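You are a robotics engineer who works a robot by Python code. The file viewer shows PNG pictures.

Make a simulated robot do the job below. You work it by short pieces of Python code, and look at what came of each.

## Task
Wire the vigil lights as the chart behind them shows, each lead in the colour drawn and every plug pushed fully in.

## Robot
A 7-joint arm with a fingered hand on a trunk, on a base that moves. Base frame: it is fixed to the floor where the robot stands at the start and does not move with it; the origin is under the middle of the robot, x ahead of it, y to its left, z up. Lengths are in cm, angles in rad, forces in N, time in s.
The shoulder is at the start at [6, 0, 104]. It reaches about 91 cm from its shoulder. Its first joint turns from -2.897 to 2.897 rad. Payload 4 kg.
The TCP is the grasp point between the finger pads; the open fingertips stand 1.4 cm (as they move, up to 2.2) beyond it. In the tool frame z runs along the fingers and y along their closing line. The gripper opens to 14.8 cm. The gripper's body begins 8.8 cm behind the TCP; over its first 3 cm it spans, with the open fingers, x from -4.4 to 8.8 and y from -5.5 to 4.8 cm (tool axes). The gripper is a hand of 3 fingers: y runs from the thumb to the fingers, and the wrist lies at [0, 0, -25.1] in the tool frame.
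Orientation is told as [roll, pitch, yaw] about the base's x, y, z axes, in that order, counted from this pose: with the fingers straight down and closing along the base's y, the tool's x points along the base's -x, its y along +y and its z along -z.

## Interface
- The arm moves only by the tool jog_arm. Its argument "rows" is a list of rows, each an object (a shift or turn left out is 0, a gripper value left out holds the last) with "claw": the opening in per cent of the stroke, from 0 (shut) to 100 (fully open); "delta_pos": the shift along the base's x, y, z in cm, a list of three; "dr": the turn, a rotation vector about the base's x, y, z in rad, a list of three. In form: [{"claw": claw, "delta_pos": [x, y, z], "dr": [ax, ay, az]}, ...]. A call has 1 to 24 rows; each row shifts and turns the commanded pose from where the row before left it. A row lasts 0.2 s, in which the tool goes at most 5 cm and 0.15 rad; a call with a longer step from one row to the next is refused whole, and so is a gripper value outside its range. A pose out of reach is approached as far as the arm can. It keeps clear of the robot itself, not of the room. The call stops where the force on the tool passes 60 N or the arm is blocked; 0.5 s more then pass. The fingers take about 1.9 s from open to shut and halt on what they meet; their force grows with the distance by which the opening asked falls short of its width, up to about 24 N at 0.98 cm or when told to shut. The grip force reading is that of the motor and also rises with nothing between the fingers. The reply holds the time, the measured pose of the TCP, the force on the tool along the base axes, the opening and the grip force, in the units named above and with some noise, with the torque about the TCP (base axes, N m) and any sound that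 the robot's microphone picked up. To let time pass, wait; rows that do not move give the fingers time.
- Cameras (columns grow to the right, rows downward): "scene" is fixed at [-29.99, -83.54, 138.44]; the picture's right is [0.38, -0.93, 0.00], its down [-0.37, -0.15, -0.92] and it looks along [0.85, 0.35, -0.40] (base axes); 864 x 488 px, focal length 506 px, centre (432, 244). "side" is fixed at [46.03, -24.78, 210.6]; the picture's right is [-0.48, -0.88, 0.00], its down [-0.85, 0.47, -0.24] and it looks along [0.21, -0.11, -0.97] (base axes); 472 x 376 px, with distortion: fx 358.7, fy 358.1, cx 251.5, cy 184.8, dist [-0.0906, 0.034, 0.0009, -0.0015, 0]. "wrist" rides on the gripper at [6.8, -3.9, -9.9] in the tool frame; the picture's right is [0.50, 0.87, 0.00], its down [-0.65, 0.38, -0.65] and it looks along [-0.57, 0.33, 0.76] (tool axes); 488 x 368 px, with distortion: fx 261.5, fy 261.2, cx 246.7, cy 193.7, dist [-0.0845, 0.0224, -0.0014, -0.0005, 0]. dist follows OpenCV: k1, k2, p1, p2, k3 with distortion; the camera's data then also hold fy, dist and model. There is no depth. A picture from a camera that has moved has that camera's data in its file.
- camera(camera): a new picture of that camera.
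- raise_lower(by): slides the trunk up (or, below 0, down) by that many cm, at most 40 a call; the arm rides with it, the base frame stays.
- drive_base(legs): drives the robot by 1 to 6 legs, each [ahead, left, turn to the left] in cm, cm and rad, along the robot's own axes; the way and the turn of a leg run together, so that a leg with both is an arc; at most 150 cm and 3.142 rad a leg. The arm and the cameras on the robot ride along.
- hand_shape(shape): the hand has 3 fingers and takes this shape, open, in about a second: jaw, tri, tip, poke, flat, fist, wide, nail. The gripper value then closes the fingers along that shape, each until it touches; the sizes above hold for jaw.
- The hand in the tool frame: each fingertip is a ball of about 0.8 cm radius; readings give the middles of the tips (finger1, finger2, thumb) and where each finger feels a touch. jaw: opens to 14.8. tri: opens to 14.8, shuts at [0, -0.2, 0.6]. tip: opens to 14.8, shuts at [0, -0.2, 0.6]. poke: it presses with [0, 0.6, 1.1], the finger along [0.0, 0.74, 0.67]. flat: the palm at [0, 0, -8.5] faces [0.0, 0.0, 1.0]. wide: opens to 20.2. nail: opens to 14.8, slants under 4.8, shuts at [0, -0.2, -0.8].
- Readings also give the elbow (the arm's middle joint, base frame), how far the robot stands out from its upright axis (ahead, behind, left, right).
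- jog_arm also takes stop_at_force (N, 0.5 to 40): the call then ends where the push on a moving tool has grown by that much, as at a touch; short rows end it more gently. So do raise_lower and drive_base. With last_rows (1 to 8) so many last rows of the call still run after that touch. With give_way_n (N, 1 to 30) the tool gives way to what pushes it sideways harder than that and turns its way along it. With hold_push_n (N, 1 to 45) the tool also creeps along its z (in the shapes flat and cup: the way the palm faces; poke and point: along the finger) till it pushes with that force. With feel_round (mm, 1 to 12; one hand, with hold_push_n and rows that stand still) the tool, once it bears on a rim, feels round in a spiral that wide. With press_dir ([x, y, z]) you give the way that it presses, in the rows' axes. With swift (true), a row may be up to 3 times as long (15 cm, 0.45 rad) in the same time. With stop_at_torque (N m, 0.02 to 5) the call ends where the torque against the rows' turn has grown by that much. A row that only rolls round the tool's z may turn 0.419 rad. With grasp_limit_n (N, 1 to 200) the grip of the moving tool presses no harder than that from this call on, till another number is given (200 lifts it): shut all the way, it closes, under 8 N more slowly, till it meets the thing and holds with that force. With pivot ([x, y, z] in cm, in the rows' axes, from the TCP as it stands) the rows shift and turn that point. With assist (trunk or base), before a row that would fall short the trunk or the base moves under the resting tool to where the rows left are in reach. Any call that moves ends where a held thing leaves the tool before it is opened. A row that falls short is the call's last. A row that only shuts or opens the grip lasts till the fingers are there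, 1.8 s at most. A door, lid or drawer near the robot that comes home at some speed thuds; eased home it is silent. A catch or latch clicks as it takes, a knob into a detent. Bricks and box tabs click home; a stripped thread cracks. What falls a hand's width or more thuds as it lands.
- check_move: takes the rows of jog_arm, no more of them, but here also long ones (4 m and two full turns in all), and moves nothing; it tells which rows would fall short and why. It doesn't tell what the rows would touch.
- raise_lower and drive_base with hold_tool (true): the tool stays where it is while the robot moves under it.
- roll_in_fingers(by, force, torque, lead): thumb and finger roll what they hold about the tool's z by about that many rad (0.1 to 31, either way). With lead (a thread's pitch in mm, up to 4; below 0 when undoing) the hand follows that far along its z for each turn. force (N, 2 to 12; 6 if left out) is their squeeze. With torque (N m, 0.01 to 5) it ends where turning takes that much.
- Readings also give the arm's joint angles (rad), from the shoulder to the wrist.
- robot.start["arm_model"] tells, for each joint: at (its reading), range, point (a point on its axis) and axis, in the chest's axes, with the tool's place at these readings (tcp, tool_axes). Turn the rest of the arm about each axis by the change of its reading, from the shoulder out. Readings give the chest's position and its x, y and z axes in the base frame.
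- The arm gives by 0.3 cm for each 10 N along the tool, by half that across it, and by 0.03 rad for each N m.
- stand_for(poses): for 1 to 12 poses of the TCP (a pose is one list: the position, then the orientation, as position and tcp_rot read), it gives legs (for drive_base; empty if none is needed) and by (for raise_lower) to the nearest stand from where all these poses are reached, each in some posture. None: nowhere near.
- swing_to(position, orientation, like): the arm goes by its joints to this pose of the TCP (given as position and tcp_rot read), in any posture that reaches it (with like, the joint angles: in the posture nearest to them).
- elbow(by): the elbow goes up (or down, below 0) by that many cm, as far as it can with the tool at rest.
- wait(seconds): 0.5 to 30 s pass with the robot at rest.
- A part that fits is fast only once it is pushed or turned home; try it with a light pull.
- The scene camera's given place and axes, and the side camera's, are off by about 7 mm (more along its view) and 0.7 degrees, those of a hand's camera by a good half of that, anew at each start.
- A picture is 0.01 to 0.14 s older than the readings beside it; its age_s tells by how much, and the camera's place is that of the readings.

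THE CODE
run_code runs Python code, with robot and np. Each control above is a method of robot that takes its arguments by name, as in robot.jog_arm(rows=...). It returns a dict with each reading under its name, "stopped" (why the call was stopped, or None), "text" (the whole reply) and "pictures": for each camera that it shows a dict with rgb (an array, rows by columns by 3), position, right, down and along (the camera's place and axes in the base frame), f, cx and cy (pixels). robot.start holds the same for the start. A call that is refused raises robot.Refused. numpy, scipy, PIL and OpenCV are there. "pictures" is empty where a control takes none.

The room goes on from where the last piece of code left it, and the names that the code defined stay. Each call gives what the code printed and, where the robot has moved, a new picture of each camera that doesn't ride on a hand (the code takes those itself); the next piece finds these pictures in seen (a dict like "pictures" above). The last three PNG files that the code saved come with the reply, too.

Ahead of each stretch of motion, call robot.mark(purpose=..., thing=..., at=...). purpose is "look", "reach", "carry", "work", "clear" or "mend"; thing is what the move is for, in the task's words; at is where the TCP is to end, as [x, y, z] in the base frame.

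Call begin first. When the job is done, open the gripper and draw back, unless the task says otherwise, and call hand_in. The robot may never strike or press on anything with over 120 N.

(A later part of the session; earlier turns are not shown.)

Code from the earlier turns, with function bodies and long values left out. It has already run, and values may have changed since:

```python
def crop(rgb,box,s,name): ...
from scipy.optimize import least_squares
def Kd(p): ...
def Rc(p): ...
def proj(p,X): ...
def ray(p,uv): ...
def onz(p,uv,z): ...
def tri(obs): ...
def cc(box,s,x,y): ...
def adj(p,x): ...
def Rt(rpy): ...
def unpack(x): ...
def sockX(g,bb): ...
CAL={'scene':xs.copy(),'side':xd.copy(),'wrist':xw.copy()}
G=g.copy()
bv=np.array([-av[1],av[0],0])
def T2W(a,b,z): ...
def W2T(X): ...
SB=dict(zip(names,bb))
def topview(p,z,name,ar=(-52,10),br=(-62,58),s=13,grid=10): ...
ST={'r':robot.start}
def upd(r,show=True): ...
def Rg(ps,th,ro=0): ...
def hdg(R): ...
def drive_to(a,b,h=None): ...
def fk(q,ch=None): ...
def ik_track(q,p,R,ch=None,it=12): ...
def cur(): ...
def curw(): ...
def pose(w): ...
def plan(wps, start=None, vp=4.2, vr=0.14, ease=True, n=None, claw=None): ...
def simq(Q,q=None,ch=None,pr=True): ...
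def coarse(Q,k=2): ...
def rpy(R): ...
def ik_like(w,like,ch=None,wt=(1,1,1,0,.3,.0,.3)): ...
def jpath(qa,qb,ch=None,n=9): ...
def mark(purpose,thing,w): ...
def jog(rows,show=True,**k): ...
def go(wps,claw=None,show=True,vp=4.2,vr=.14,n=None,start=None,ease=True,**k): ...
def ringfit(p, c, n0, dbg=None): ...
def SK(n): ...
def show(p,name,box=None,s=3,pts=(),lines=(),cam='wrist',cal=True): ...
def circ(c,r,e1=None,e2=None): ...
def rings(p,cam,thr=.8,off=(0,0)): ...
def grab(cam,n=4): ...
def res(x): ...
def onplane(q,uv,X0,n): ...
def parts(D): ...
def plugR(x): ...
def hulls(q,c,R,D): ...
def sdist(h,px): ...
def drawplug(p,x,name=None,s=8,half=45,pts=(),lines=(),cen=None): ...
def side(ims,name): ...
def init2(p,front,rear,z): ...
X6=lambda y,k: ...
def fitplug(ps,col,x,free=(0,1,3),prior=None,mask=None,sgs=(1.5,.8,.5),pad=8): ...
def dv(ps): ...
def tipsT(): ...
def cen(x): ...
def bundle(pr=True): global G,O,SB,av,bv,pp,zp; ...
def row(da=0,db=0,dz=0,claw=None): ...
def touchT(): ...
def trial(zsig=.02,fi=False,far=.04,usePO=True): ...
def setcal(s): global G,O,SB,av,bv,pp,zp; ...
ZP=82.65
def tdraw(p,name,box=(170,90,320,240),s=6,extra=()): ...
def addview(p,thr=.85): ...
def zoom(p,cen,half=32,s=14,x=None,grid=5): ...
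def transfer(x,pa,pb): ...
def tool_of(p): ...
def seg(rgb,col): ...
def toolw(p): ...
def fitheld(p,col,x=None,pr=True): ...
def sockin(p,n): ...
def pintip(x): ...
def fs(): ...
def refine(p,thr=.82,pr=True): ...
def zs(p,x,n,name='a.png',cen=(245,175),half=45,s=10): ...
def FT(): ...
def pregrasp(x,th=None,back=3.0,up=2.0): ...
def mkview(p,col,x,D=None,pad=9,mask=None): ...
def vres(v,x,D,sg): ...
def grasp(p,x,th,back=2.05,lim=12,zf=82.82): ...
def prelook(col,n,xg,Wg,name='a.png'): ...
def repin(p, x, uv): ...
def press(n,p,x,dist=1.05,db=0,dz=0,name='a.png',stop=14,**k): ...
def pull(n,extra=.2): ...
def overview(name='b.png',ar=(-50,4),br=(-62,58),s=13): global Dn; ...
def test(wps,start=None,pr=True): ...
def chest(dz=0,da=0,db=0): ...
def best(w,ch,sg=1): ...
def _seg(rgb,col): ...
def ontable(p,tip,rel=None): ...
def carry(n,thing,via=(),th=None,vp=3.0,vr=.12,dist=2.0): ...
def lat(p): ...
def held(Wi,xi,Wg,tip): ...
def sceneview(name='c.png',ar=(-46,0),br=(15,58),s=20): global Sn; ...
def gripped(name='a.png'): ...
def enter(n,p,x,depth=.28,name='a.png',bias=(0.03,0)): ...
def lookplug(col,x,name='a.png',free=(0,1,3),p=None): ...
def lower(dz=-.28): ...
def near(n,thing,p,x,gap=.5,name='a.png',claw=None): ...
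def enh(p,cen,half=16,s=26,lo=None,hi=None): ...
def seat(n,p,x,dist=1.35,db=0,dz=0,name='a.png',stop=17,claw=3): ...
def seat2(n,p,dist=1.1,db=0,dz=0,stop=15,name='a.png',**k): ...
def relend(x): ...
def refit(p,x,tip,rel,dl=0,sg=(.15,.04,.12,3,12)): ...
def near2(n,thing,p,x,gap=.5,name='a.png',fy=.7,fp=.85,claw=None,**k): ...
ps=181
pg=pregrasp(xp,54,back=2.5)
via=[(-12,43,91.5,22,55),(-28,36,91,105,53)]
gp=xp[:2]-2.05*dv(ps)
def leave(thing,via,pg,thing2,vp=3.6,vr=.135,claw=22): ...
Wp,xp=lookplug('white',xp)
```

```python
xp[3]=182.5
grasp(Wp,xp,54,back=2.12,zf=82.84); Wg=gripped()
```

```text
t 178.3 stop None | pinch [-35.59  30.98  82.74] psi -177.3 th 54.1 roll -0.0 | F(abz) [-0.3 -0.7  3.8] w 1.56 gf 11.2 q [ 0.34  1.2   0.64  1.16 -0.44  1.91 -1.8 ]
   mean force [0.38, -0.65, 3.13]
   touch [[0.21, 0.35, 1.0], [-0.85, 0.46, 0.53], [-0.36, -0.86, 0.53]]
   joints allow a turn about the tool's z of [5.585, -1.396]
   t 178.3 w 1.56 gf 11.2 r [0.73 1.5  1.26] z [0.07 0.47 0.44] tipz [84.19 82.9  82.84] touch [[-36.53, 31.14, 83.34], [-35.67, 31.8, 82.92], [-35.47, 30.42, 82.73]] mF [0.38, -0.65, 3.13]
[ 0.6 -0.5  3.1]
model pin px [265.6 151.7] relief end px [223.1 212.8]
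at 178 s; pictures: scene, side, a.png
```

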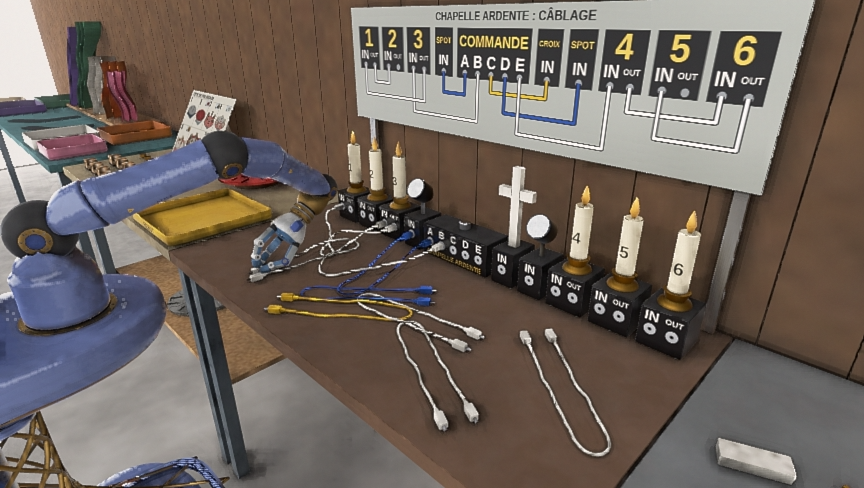

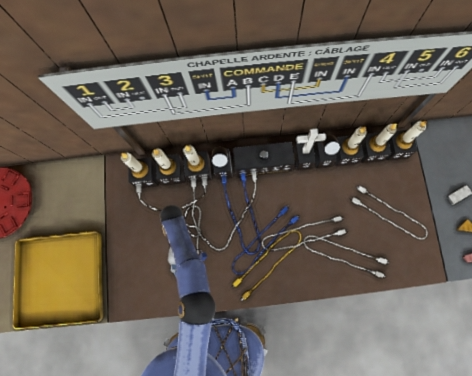

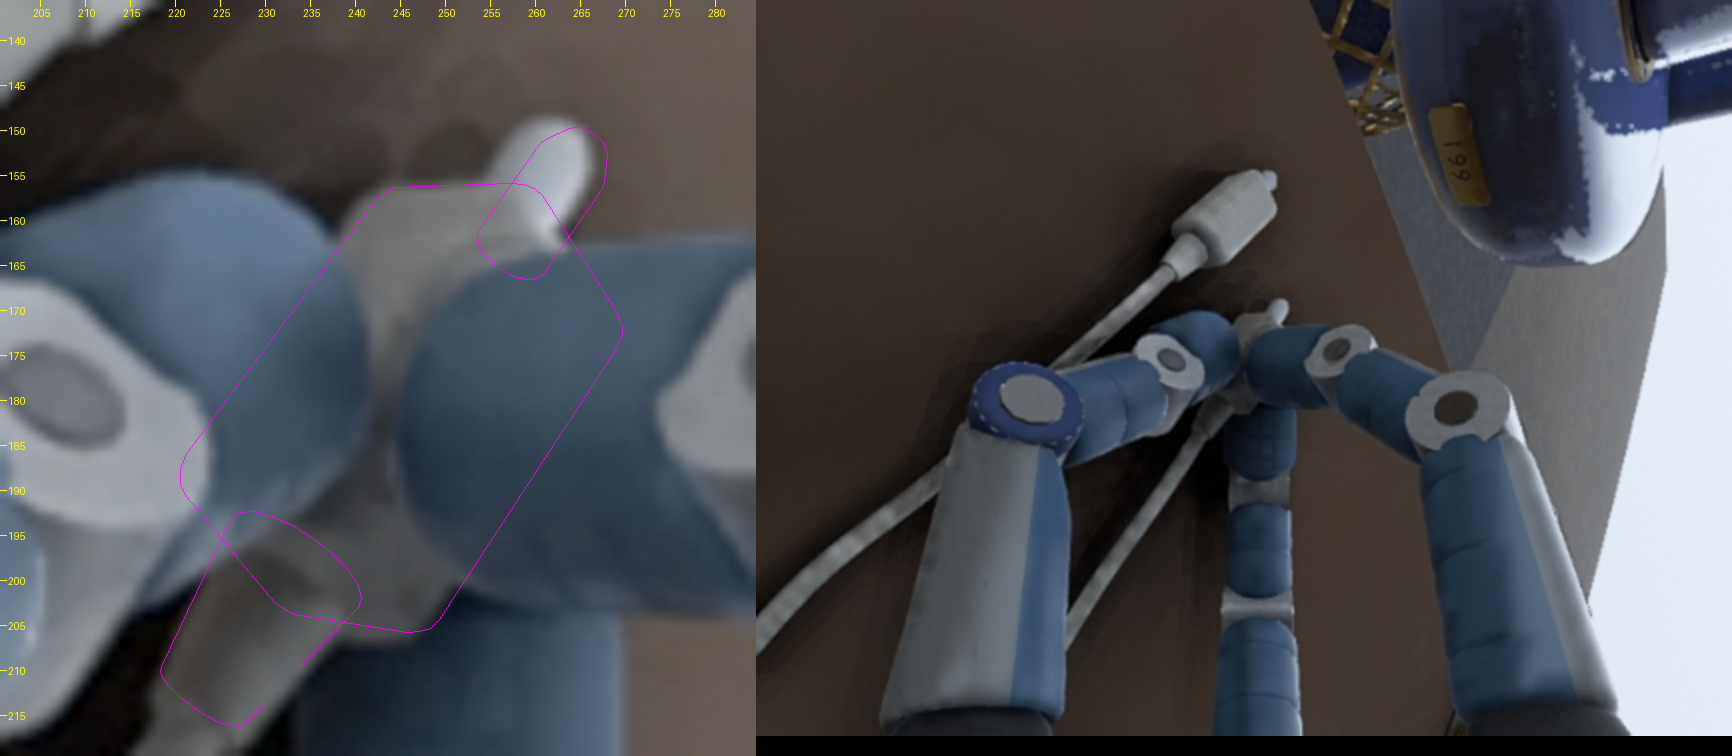

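```python
xg=ontable(Wg,(263,150.6),(221.7,214.5)); print(xg.round(2))
w=curw()
carry('1O','white lead, plug for 1 OUT',via=[(w[0]+.3,w[1]+.8,86.3,175,54),(-29,39,88.8,100,54),(-13,43,89,15,55)],th=56)
Wi,xi=prelook('white','1O',xg,Wg)
```

```text
pin from pinch: along 3.03 left 0.20 down 0.08 yaw 2.4
[ -37.56   30.87   82.64 -175.15    0.      0.  ]
t 186.3 stop None | pinch [-5.11 41.94 86.52] psi 0.3 th 56.0 roll 0.3 | F(abz) [-0.1 -0.   0. ] w 1.46 gf 5.9 q [ 0.62  1.45  1.38  1.7   0.68 -1.03 -0.64]
   mean force [-0.1, -0.05, -0.11]
   touch [None, [-0.98, 0.3, 0.43], [-0.36, -0.92, 0.55]]
   joints allow a turn about the tool's z of [4.189, -6.283]
   t 186.3 w 1.46 gf 5.9 r [0.72 1.5  1.33] z [0.17 0.49 0.64] tipz [87.92 86.56 86.52] touch [None, [-5.26, 41.19, 86.6], [-5.21, 42.56, 86.48]] mF [-0.1, -0.05, -0.11]
refine ['1O'] [ 0.01 -0.01  0.02] res 0.03
as gripped [-3.07 42.07 86.52  2.75  1.78  0.2 ] pin [-2.07 42.12 86.55] socket 41.98 85.95 pin px [263.  150.6]
at 186 s; pictures: scene, side, a.png
```

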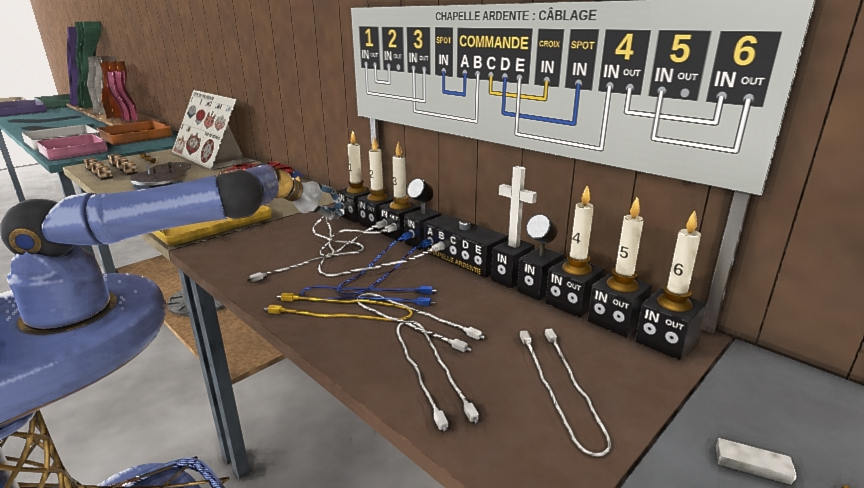

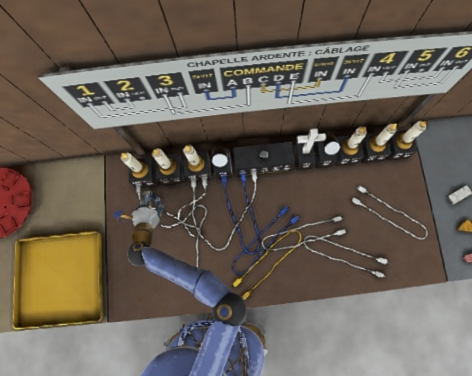

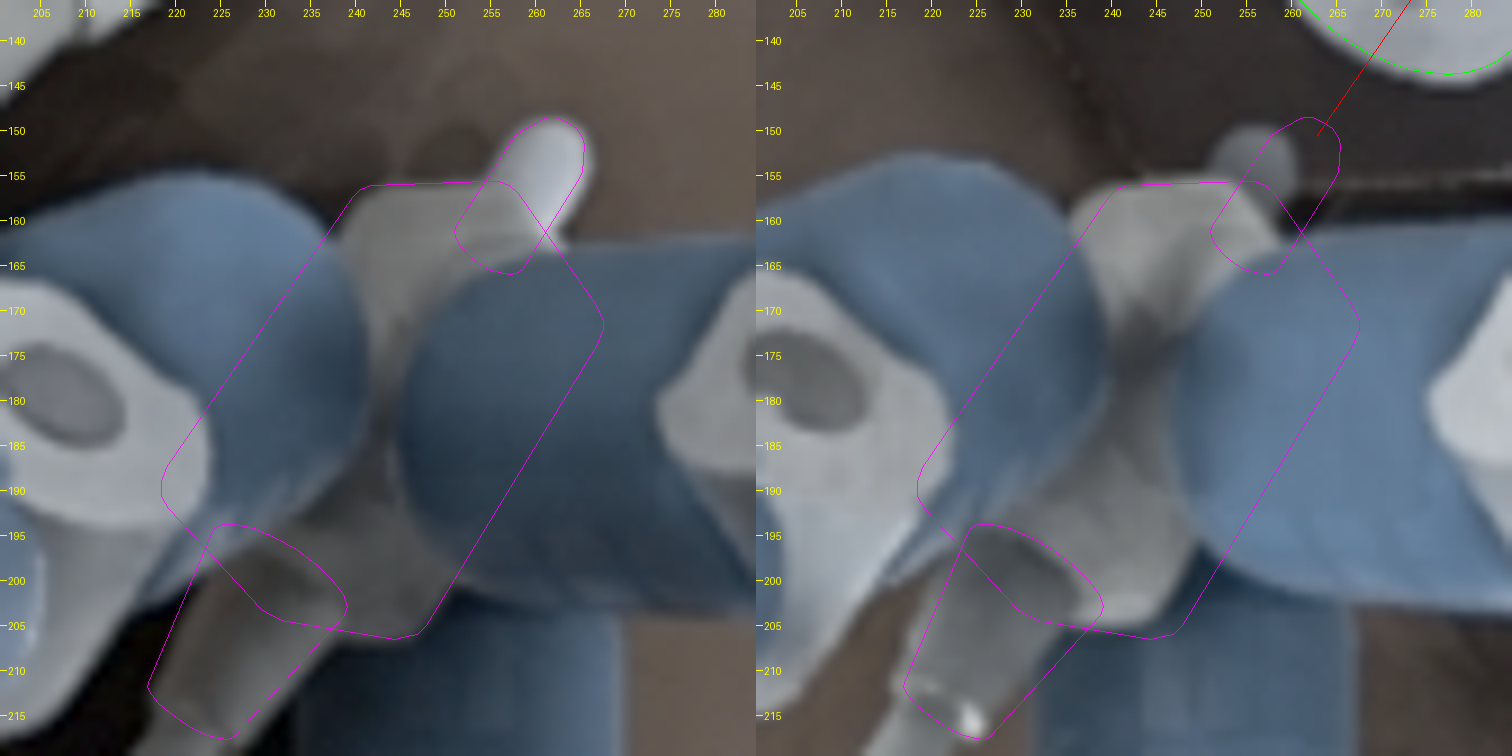

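```python
print(lat(Wi)-lat(Wg)); xi=refit(Wi,xi,(257.2,151.5),(220.5,213.8),dl=.08)
Wn,xn=near2('1O','white lead into 1 OUT',Wi,xi)
```

```text
0.06751760388790501
change slide/lat/up/yaw/pitch [-0.06  0.01 -0.09 -1.33 -5.83] pose [-3.13 42.11 86.22  1.43 -4.05  0.2 ] pin [-2.13 42.13 86.15] +- [0.04 0.04 0.06] from pinch [ 2.97  0.23 -0.39] res [ 0.1 -0.   0.2  0.2]
shift [ 1.61 -0.11 -0.38] turn -1.0 3.4
t 187.6 stop None | pinch [-3.69 41.64 86.07] psi -0.5 th 59.1 roll 0.1 | F(abz) [-0.9 -0.7 -0.3] w 1.34 gf 4.9 q [ 0.6   1.47  1.36  1.66  0.58 -1.02 -0.59]
   touch [None, [-0.87, 0.41, 0.54], [-0.15, -0.87, 0.57]]
   joints allow a turn about the tool's z of [4.189, -6.283]
   t 187.6 w 1.34 gf 4.9 r [0.65 1.43 1.4 ] z [0.23 0.58 0.51] tipz [87.4  86.19 86.14] touch [None, [-3.68, 40.85, 86.21], [-3.65, 42.32, 86.18]] mF None
refine ['2O'] [ 0.01 -0.01  0.03] res 0.06
plug [-1.69 42.08 86.    0.54 -0.9   0.06] pin [-0.69 42.09 85.98] socket 41.98 85.95 pin px [257.2 151.5] rel px [220.7 213.9]
at 188 s; pictures: scene, side, a.png
```

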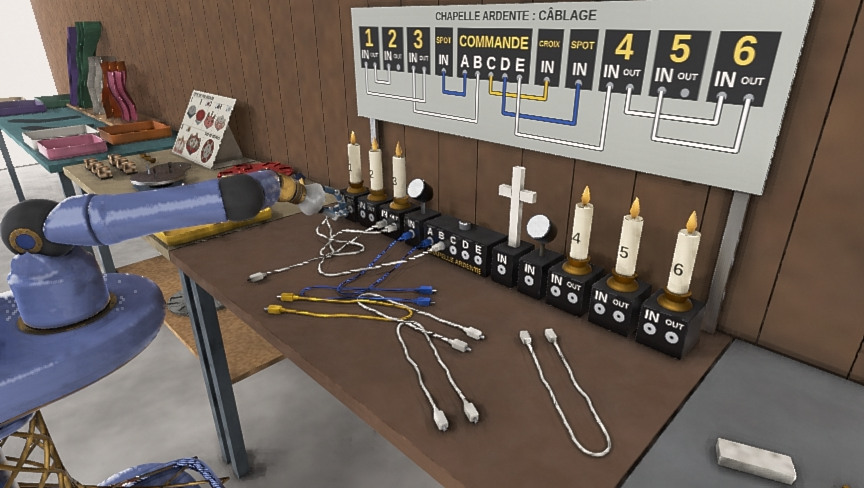

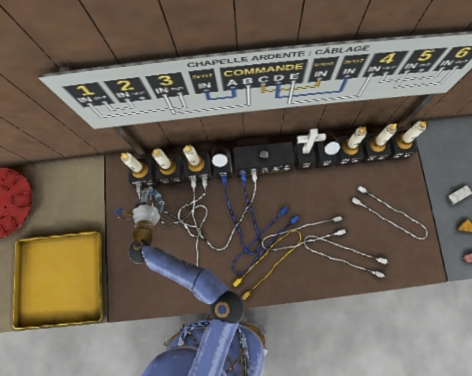

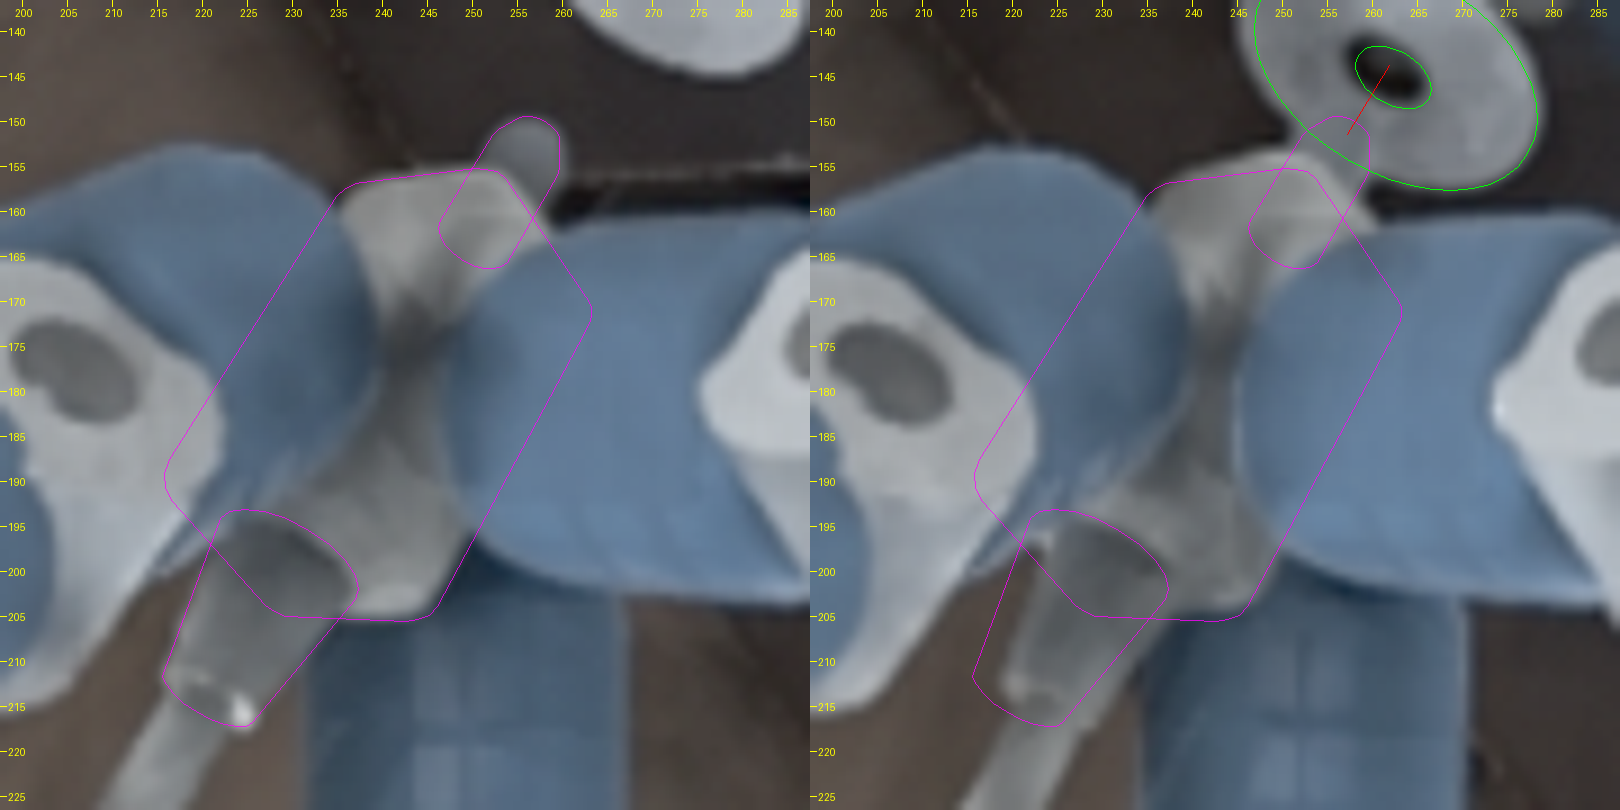

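```python
Wn=refine(grab('wrist',8),.8); side([enh(Wn,(257,150),18,22),show(Wn,None,s=2)],'a.png'); print(lat(Wn)-lat(Wi))
```

```text
refine ['2O'] [ 0.01 -0.01  0.03] res 0.06
0.02569392033916132
at 188 s; pictures: a.png
```

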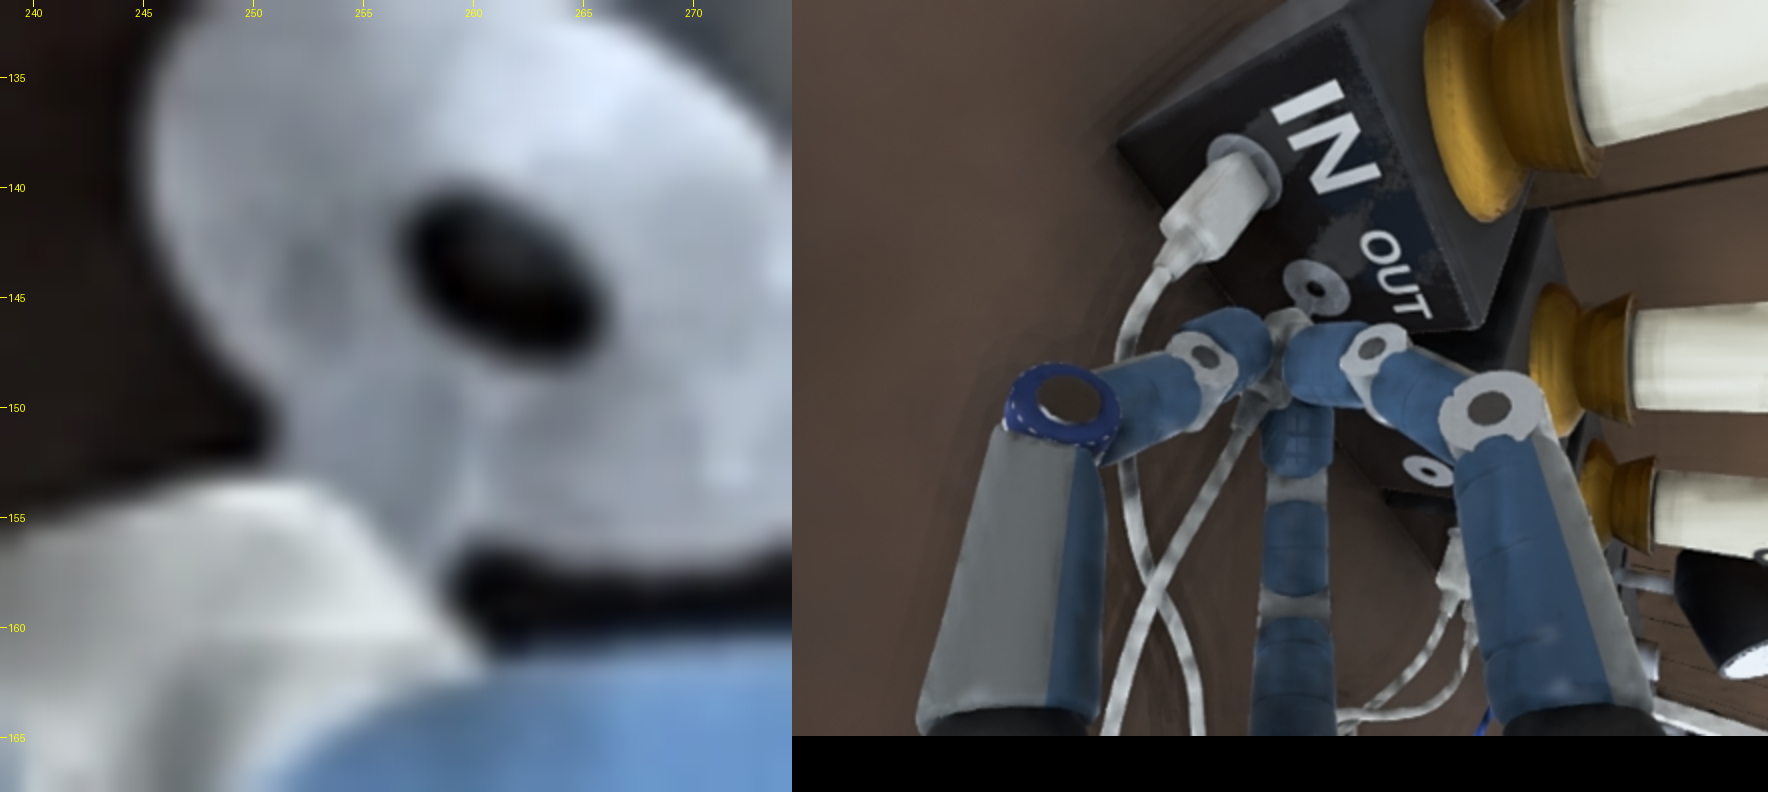

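```python
def refine1(p,n,uv):
    X=SK(n)[None]; U=np.array([uv]); p2=dict(p)
    f=lambda nu:np.r_[((proj(adj(adj(p,CAL['wrist']),nu),X)-U)/.2).ravel(),nu/[.09,.09,.09,.002,.002,.002]]
    s=least_squares(f,np.zeros(6),x_scale=[.1,.1,.1,.002,.002,.002]); q1=adj(p,s.x)
    for k in ('position','right','down','along'): p2[k]=q1[k]
    print('refine1',(W2T(q1['position'])-W2T(p['position'])).round(2)); return p2
Wn2=refine1(Wn,'1O',(261.3,144.3)); xn2=transfer(xi,Wi,Wn2); xn2=refit(Wn2,xn2,(257.4,150.3),(223.3,215),dl=0.0,sg=(.08,.04,.1,3,6))
We,xe=enter('1O',Wn2,xn2,bias=(0.02,0.04)); side([enh(Wn,(256,152),18,22),enh(We,(256,152),18,22)],'b.png')
```

```text
refine1 [-0.01 -0.06  0.04]
change slide/lat/up/yaw/pitch [ 0.   -0.02  0.09  1.89 -0.66] pose [-1.69 42.06 86.11  2.4  -1.55  0.03] pin [-0.69 42.1  86.09] +- [0.04 0.04 0.05] from pinch [ 3.    0.27 -0.16] res [-0.1  0.  -0.4 -0.3]
shift [ 0.69 -0.1  -0.1 ]
t 189.8 stop None | pinch [-2.67 41.64 86.23] psi -0.6 th 59.1 roll 0.1 | F(abz) [-5.6  0.8  2. ] w 1.22 gf 8.2 q [ 0.58  1.47  1.35  1.62  0.59 -1.   -0.6 ]
   mean force [-4.34, 1.87, 1.0]
   touch [[0.0, 0.52, 1.03], [-0.74, 0.52, 0.58], [-0.22, -0.74, 0.53]]
   joints allow a turn about the tool's z of [4.189, -6.283]
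   t 189.8 w 1.22 gf 8.2 r [0.53 1.32 1.33] z [0.22 0.52 0.54] tipz [87.46 86.53 86.27] touch [[-1.83, 41.18, 86.81], [-2.55, 40.82, 86.49], [-2.67, 42.17, 86.37]] mF [-4.34, 1.87, 1.0]
F [-4.7  0.   1. ]
refine ['2O'] [ 0.07  0.07 -0.05] res 0.19
pin [ 0.31 41.94 85.89]
at 190 s; pictures: scene, side, a.png, b.png
```

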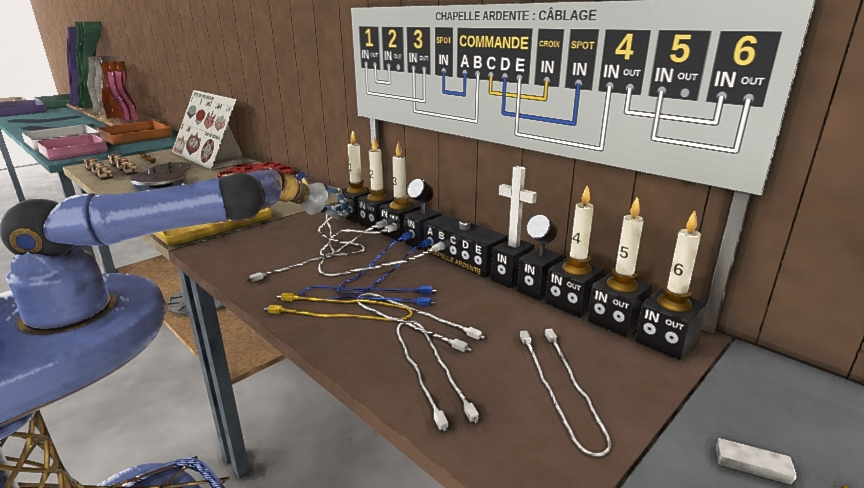

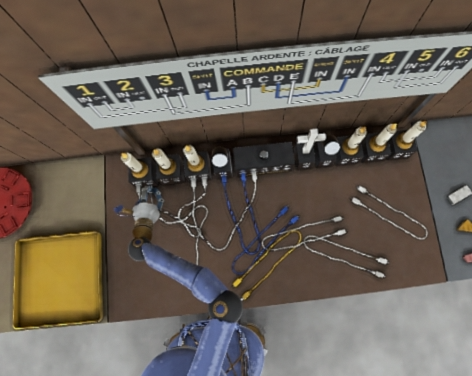

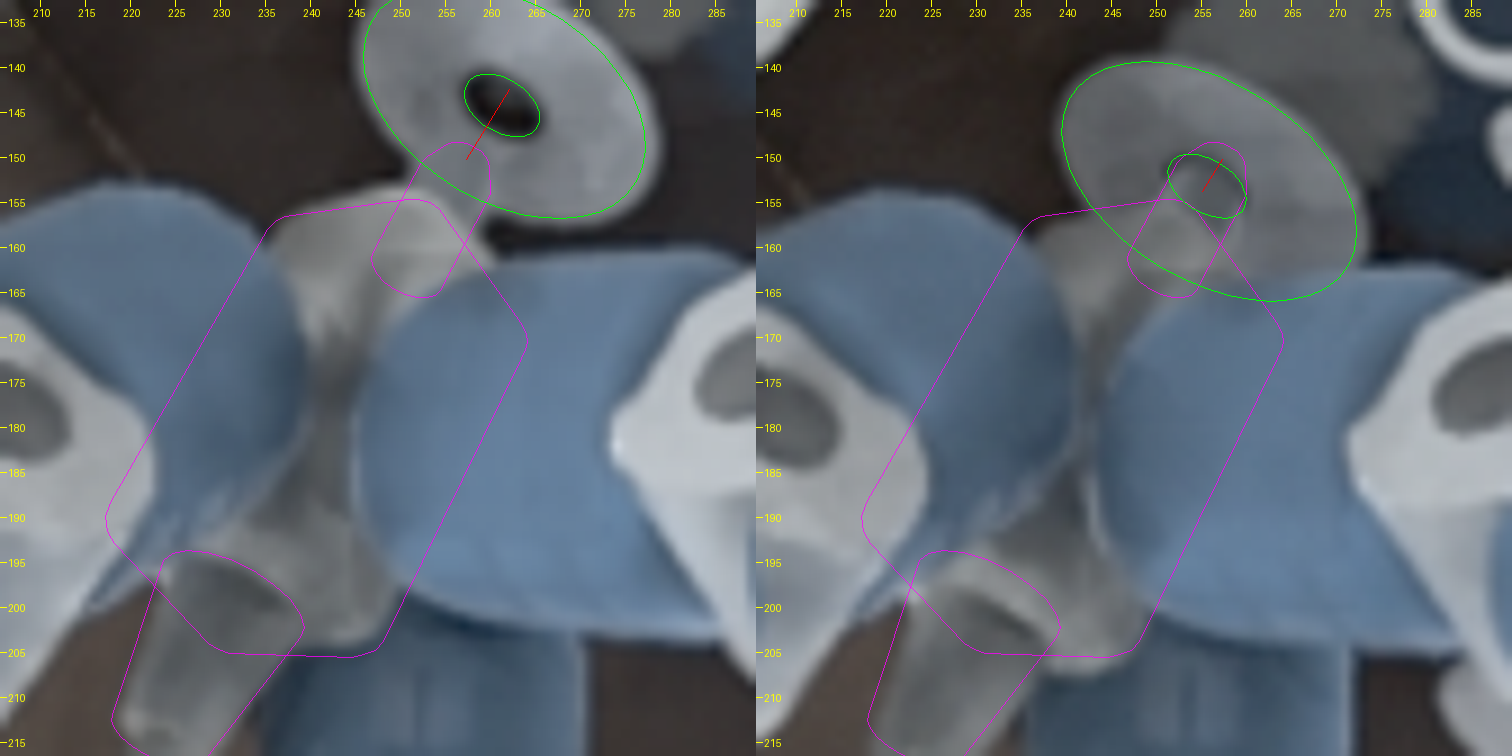

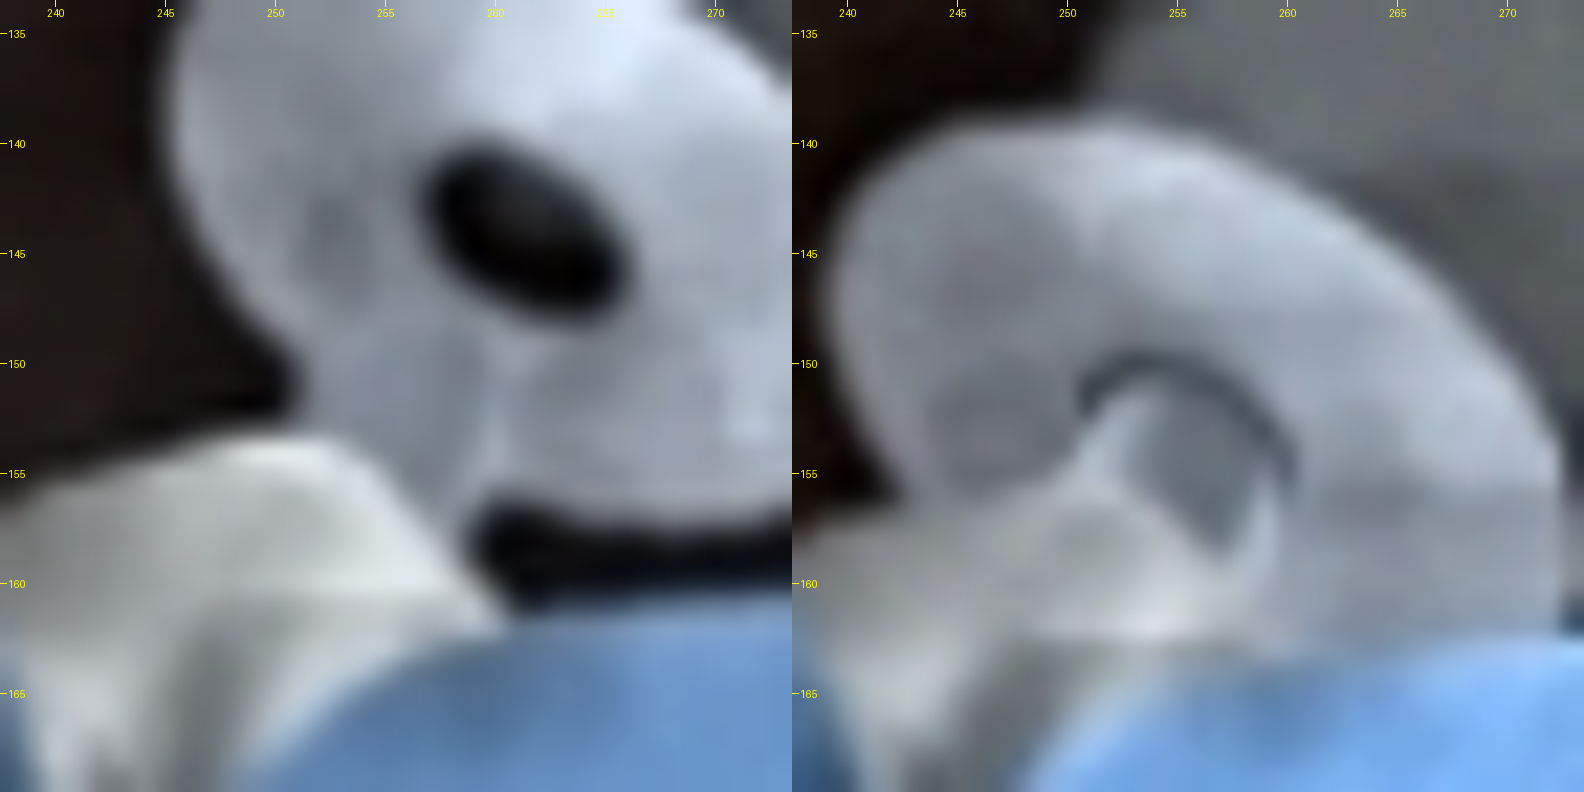

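```python
We2=refine1(We,'1O',(255.3,153.2)); print(toolw(We2).round(2),curw().round(2),lat(We2))
side([enh(We,(238,190),45,9,lo=20,hi=170)],'a.png')
q=adj(We2,CAL['wrist'])
for bb in (41.4,41.6,41.8,42.0):
    X=np.ravel(W2T(onplane(q,(223.5,218.5),T2W(0,bb,86),bv))); d=X-np.array([0,SB['1O'],85.95]); print(bb,X.round(2),'len',np.linalg.norm(d).round(2),'pitch',np.degrees(np.arctan2(d[2],-d[0])).round(1),'yaw',np.degrees(np.arctan2(-d[1],-d[0])).round(1))
```

```text
refine1 [ 0.   -0.01  0.01]
[-2.68 41.66 86.06 -0.74 59.22  0.07] [-2.67 41.64 86.23 -0.63 59.06  0.13] -0.1014359353944898
41.4 [-4.31 41.4  85.78] len 4.35 pitch -2.3 yaw 7.6
41.6 [-4.43 41.6  86.02] len 4.45 pitch 1.0 yaw 4.8
41.8 [-4.56 41.8  86.27] len 4.57 pitch 4.0 yaw 2.2
42.0 [-4.68 42.   86.52] len 4.71 pitch 6.9 yaw -0.3
at 190 s; pictures: a.png
```

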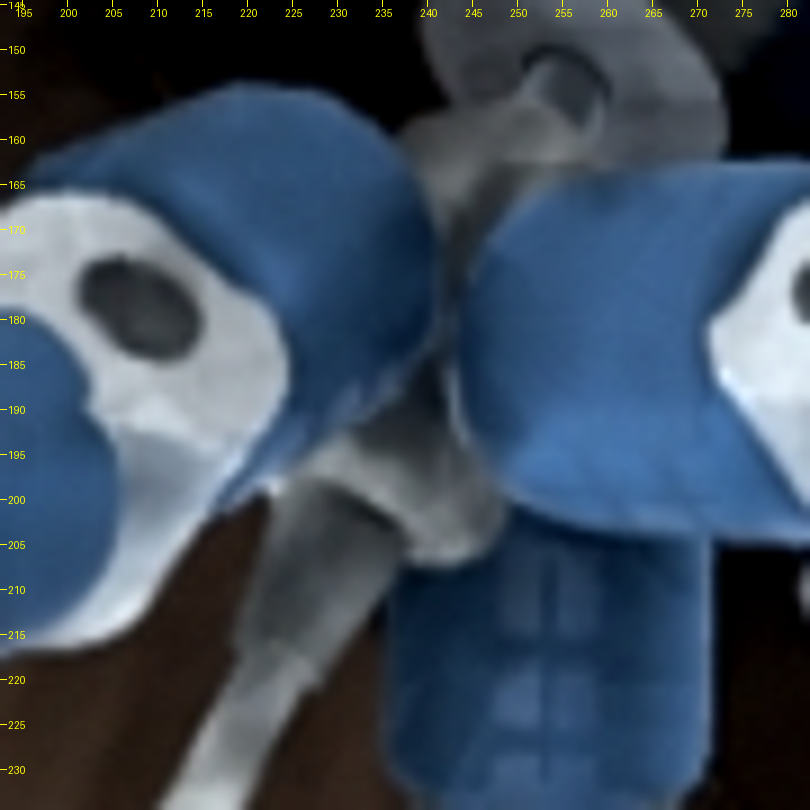

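```python
def seat3(n,dps=0,dth=0,dist=1.35,db=0,dz=0,stop=16,claw=2.5,lim=17,name='a.png'):
    w=curw(); rel=np.array([w[0],0,0]); rows=[row(claw=claw),row()] if claw is not None else []
    if dps or dth:
        L=-w[0]; d=np.array([.06,-L*np.radians(dps),-L*np.radians(dth)]); ST['psi']=w[3]
        r_,Q=plan([w+np.r_[d,dps,dth,0]],n=3); rows+=r_
    m=int(np.ceil(dist/.14)); r=jog(rows+[row(dist/m,db/m,dz/m) for i in range(m)]+[row(),row(),row()],stop_at_force=stop,grasp_limit_n=lim); fs(); print('F',FT(),'heard',r.get('heard'))
    p2=refine(grab('wrist',2),.8); ims=[zs(p2,np.array([-.1,SB[n],G[3],0,0,0]),n,None,(243,182),45,9)]
    if r.get('heard') and 'snap' in str(r.get('heard')):
        pull(n,.27); p3=refine(grab('wrist',2),.8,False); ims.append(zs(p3,np.array([-.1,SB[n],G[3],0,0,0]),n,None,(243,182),45,9))
    side(ims,name); return p2
Ws=seat3('1O',dps=-5,dist=1.3,db=.03)
```

```text
t 193.7 stop None | pinch [-1.52 42.01 86.49] psi -5.5 th 59.5 roll 0.2 | F(abz) [-10.2   1.5   5.8] w 1.23 gf 17.1 q [ 0.51  1.48  1.36  1.54  0.6  -1.07 -0.57]
   mean force [-11.94, 5.84, 4.84]
   touch [[-0.21, -0.1, 0.61], [-0.63, 0.49, 0.96], [-0.22, -0.61, 0.5]]
   joints allow a turn about the tool's z of [4.189, -6.283]
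   heard snap
   t 193.7 w 1.23 gf 17.1 r [0.13 1.19 1.1 ] z [-0.14  0.45  0.41] tipz [87.45 86.97 86.67] touch [[-1.28, 41.97, 86.87], [-1.09, 41.23, 86.63], [-1.47, 42.43, 86.7]] mF [-11.94, 5.84, 4.84]
F [-13.3   0.8   4.8] heard snap
refine ['2I', '2O'] [0.08 0.05 0.04] res 0.55
t 195.4 stop None | pinch [-2.05 42.04 86.16] psi -5.6 th 59.8 roll 0.3 | F(abz) [6.2 1.7 5.2] w 1.15 gf 16.6 q [ 0.52  1.48  1.35  1.57  0.58 -1.08 -0.55]
   mean force [6.33, -0.51, 4.38]
   touch [[-0.08, -0.08, 0.67], [-0.48, 0.57, 1.06], [-0.18, -0.66, 0.56]]
   joints allow a turn about the tool's z of [4.014, -6.283]
pull F [6.  2.  4.4] None
at 195 s; pictures: scene, side, a.png
```

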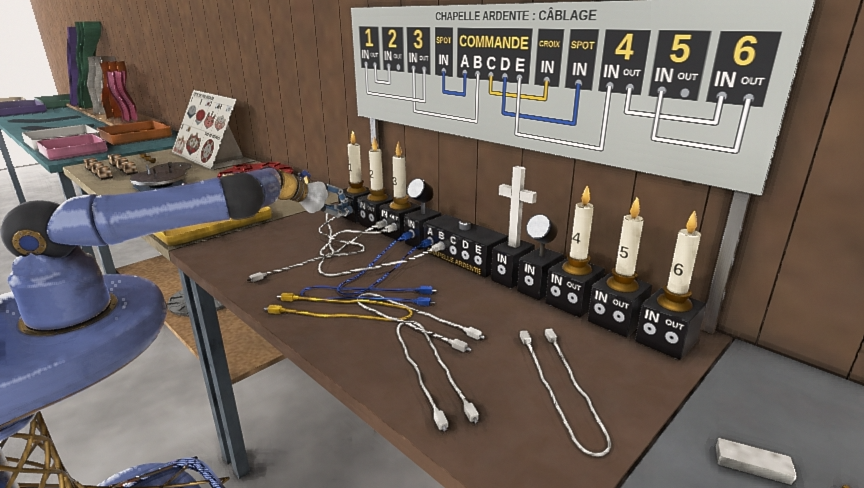

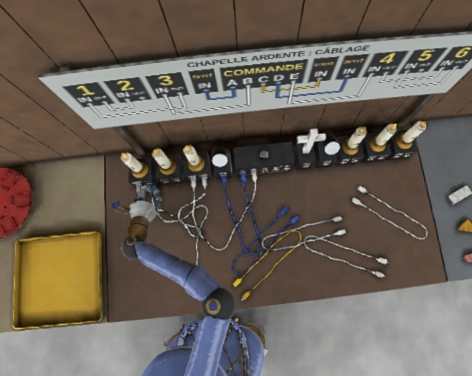

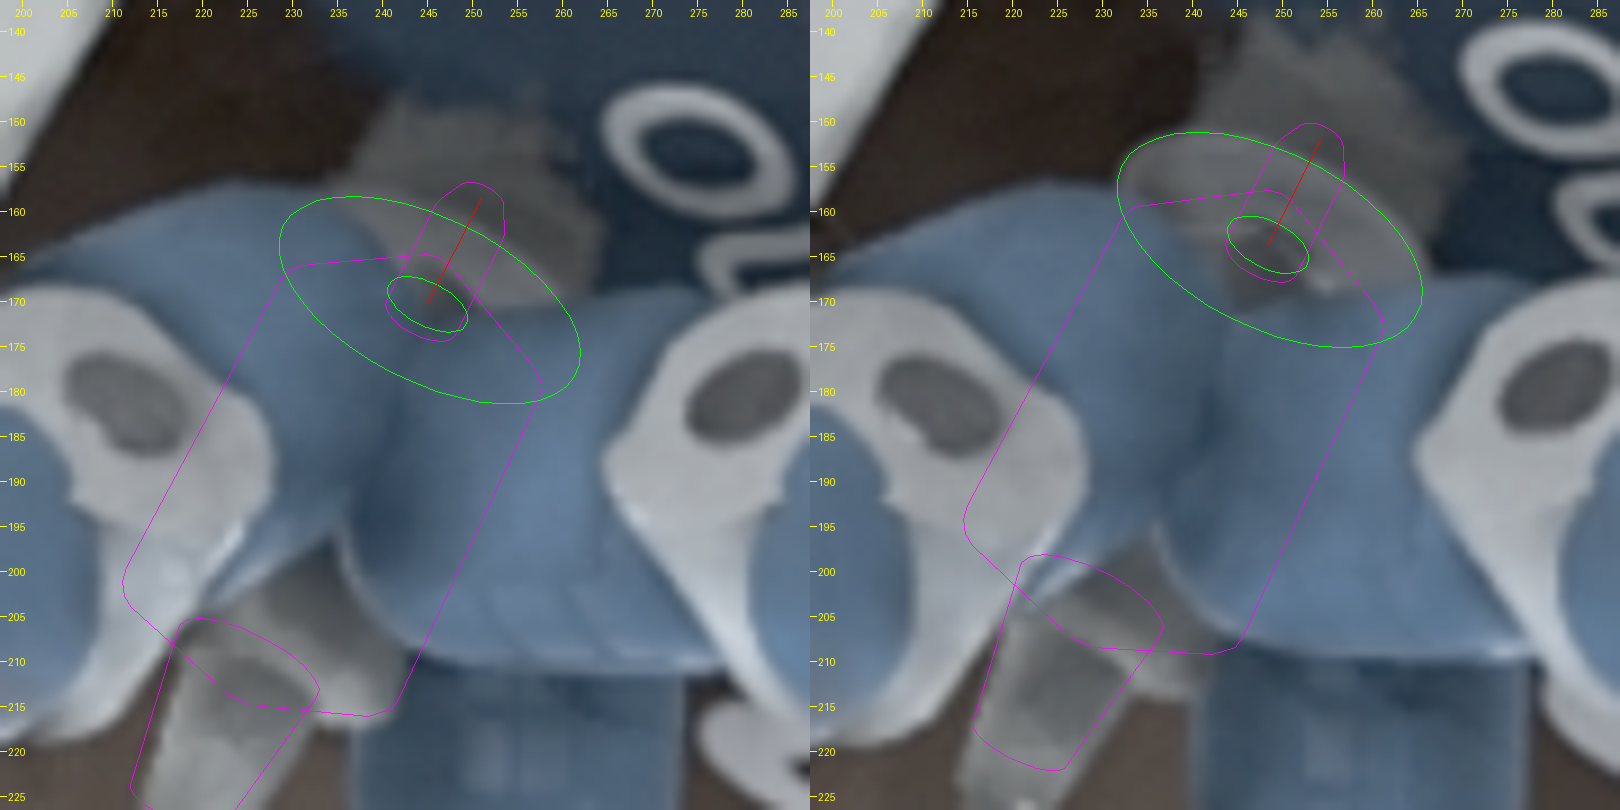

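```python
_=overview('b.png',ar=(-48,2),br=(5,55),s=18); _=sceneview('c.png',ar=(-48,2),br=(5,55),s=18)
```

```text
at 195 s; pictures: b.png, c.png
```

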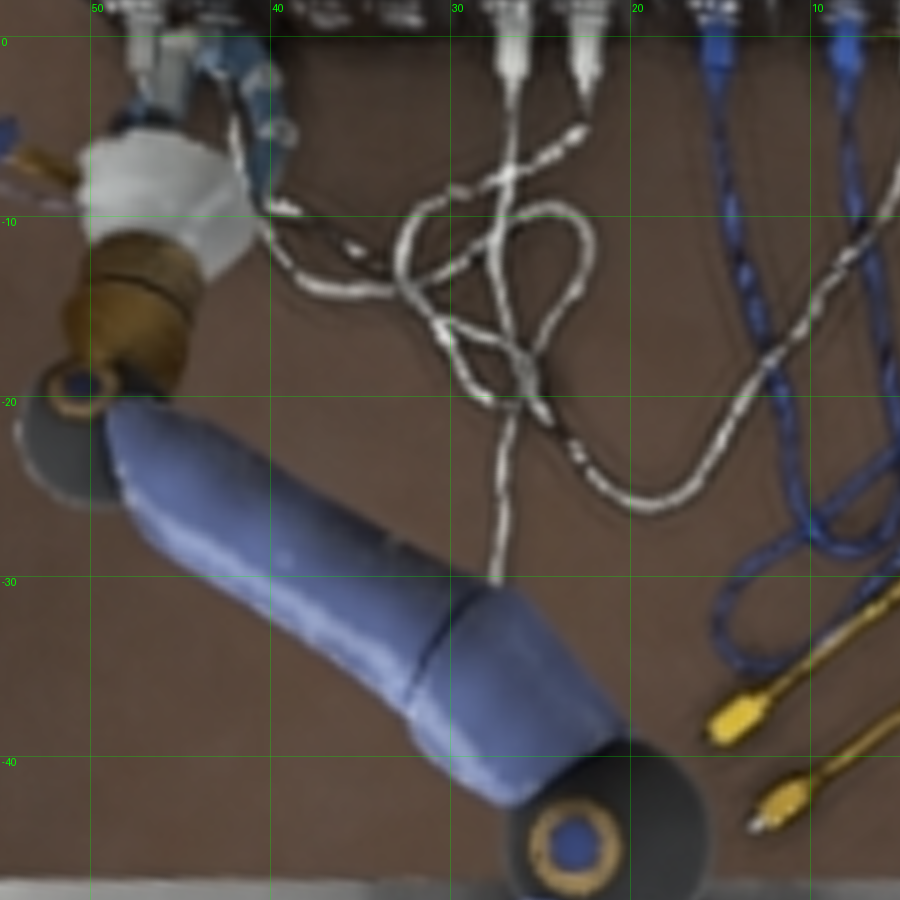

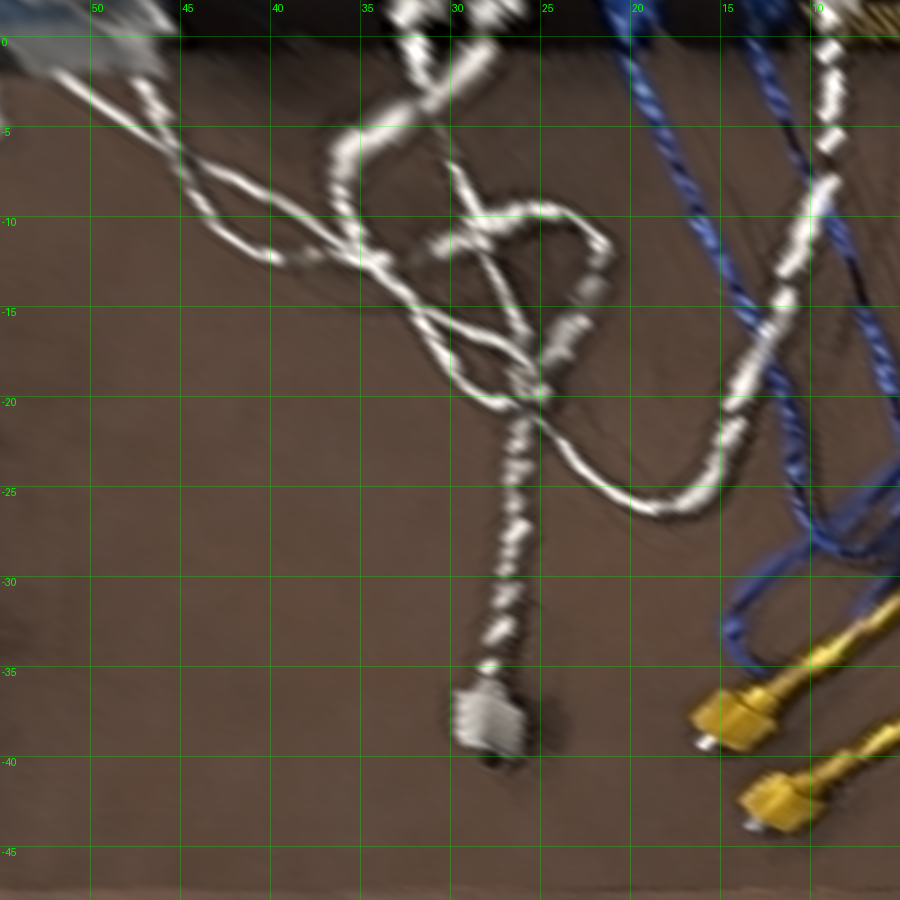

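```python
def leave(thing,via,pg,thing2,vp=3.6,vr=.135,claw=22,n=None):
    w=curw(); ST['psi']=w[3]; w1=w+[-2.2,0,1.1,0,0,0]
    mark('clear',thing,w1); r=jog([row(claw=16)],False)
    if n:
        p=refine(grab('wrist',2),.8,False); zs(p,np.array([-.1,SB[n],G[3],0,0,0]),n,'c.png',(243,182),45,9)
    mark('reach',thing2,pg)
    rows,Q=plan(list(via)+[pg],start=w1,claw=claw,vp=vp,vr=vr); rows=[row(-.6,0,.2),row(-1.6,0,.9)]+rows+[row()]
    while len(rows)>24:
        r=jog(rows[:20],False); rows=rows[20:]
        if r['stopped']: return upd(r)
    r=jog(rows); ST['psi']=pg[3]; return r
ps=178; xp=np.array([*(np.array([-38.4,27.75])+1.3*dv(ps)),ZP,ps,0,0]); pg=pregrasp(xp,54,back=2.5); print(np.round(pg,1))
via=[(-12,40,92,20,55),(-29,33,92,105,53)]
ST['psi']=curw()[3]; rows,Q=plan(via+[pg]); q=simq(Q,pr=False); print(q.round(2)); t=robot.check_move(rows=coarse(Q,2))['text'].split('fingertips')[0]; print(t)
if 'every row' in t:
    leave('white lead into 1 OUT',via,pg,'white lead, plug for 2 IN',claw=21,n='1O'); Wp,xp=lookplug('white',xp)
```

```text
[-35.2  27.6  84.9 178.   54. ]
[ 0.33  1.73  2.2   0.03  2.   -2.01 -3.  ]
every row is in reach

t 204.4 stop None | pinch [-35.08  27.74  84.62] psi 177.9 th 53.5 roll -0.5 | F(abz) [-0.3  0.2  0. ] w 3.01 gf 0.0 q [ 0.45  1.2   0.72  1.13 -0.47  1.96 -1.78]
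   joints allow a turn about the tool's z of [5.585, -1.222]
plug [-39.56  27.67  82.65 179.85   0.     0.  ] rms 0.11 tool(cam) [-35.04  27.73  84.51 177.89  53.61  -0.41] read [-35.08  27.74  84.62 177.85  53.55  -0.46]
model pin px [261.  125.6] relief end px [224.6 176.8]
at 204 s; pictures: scene, side, c.png, a.png
```

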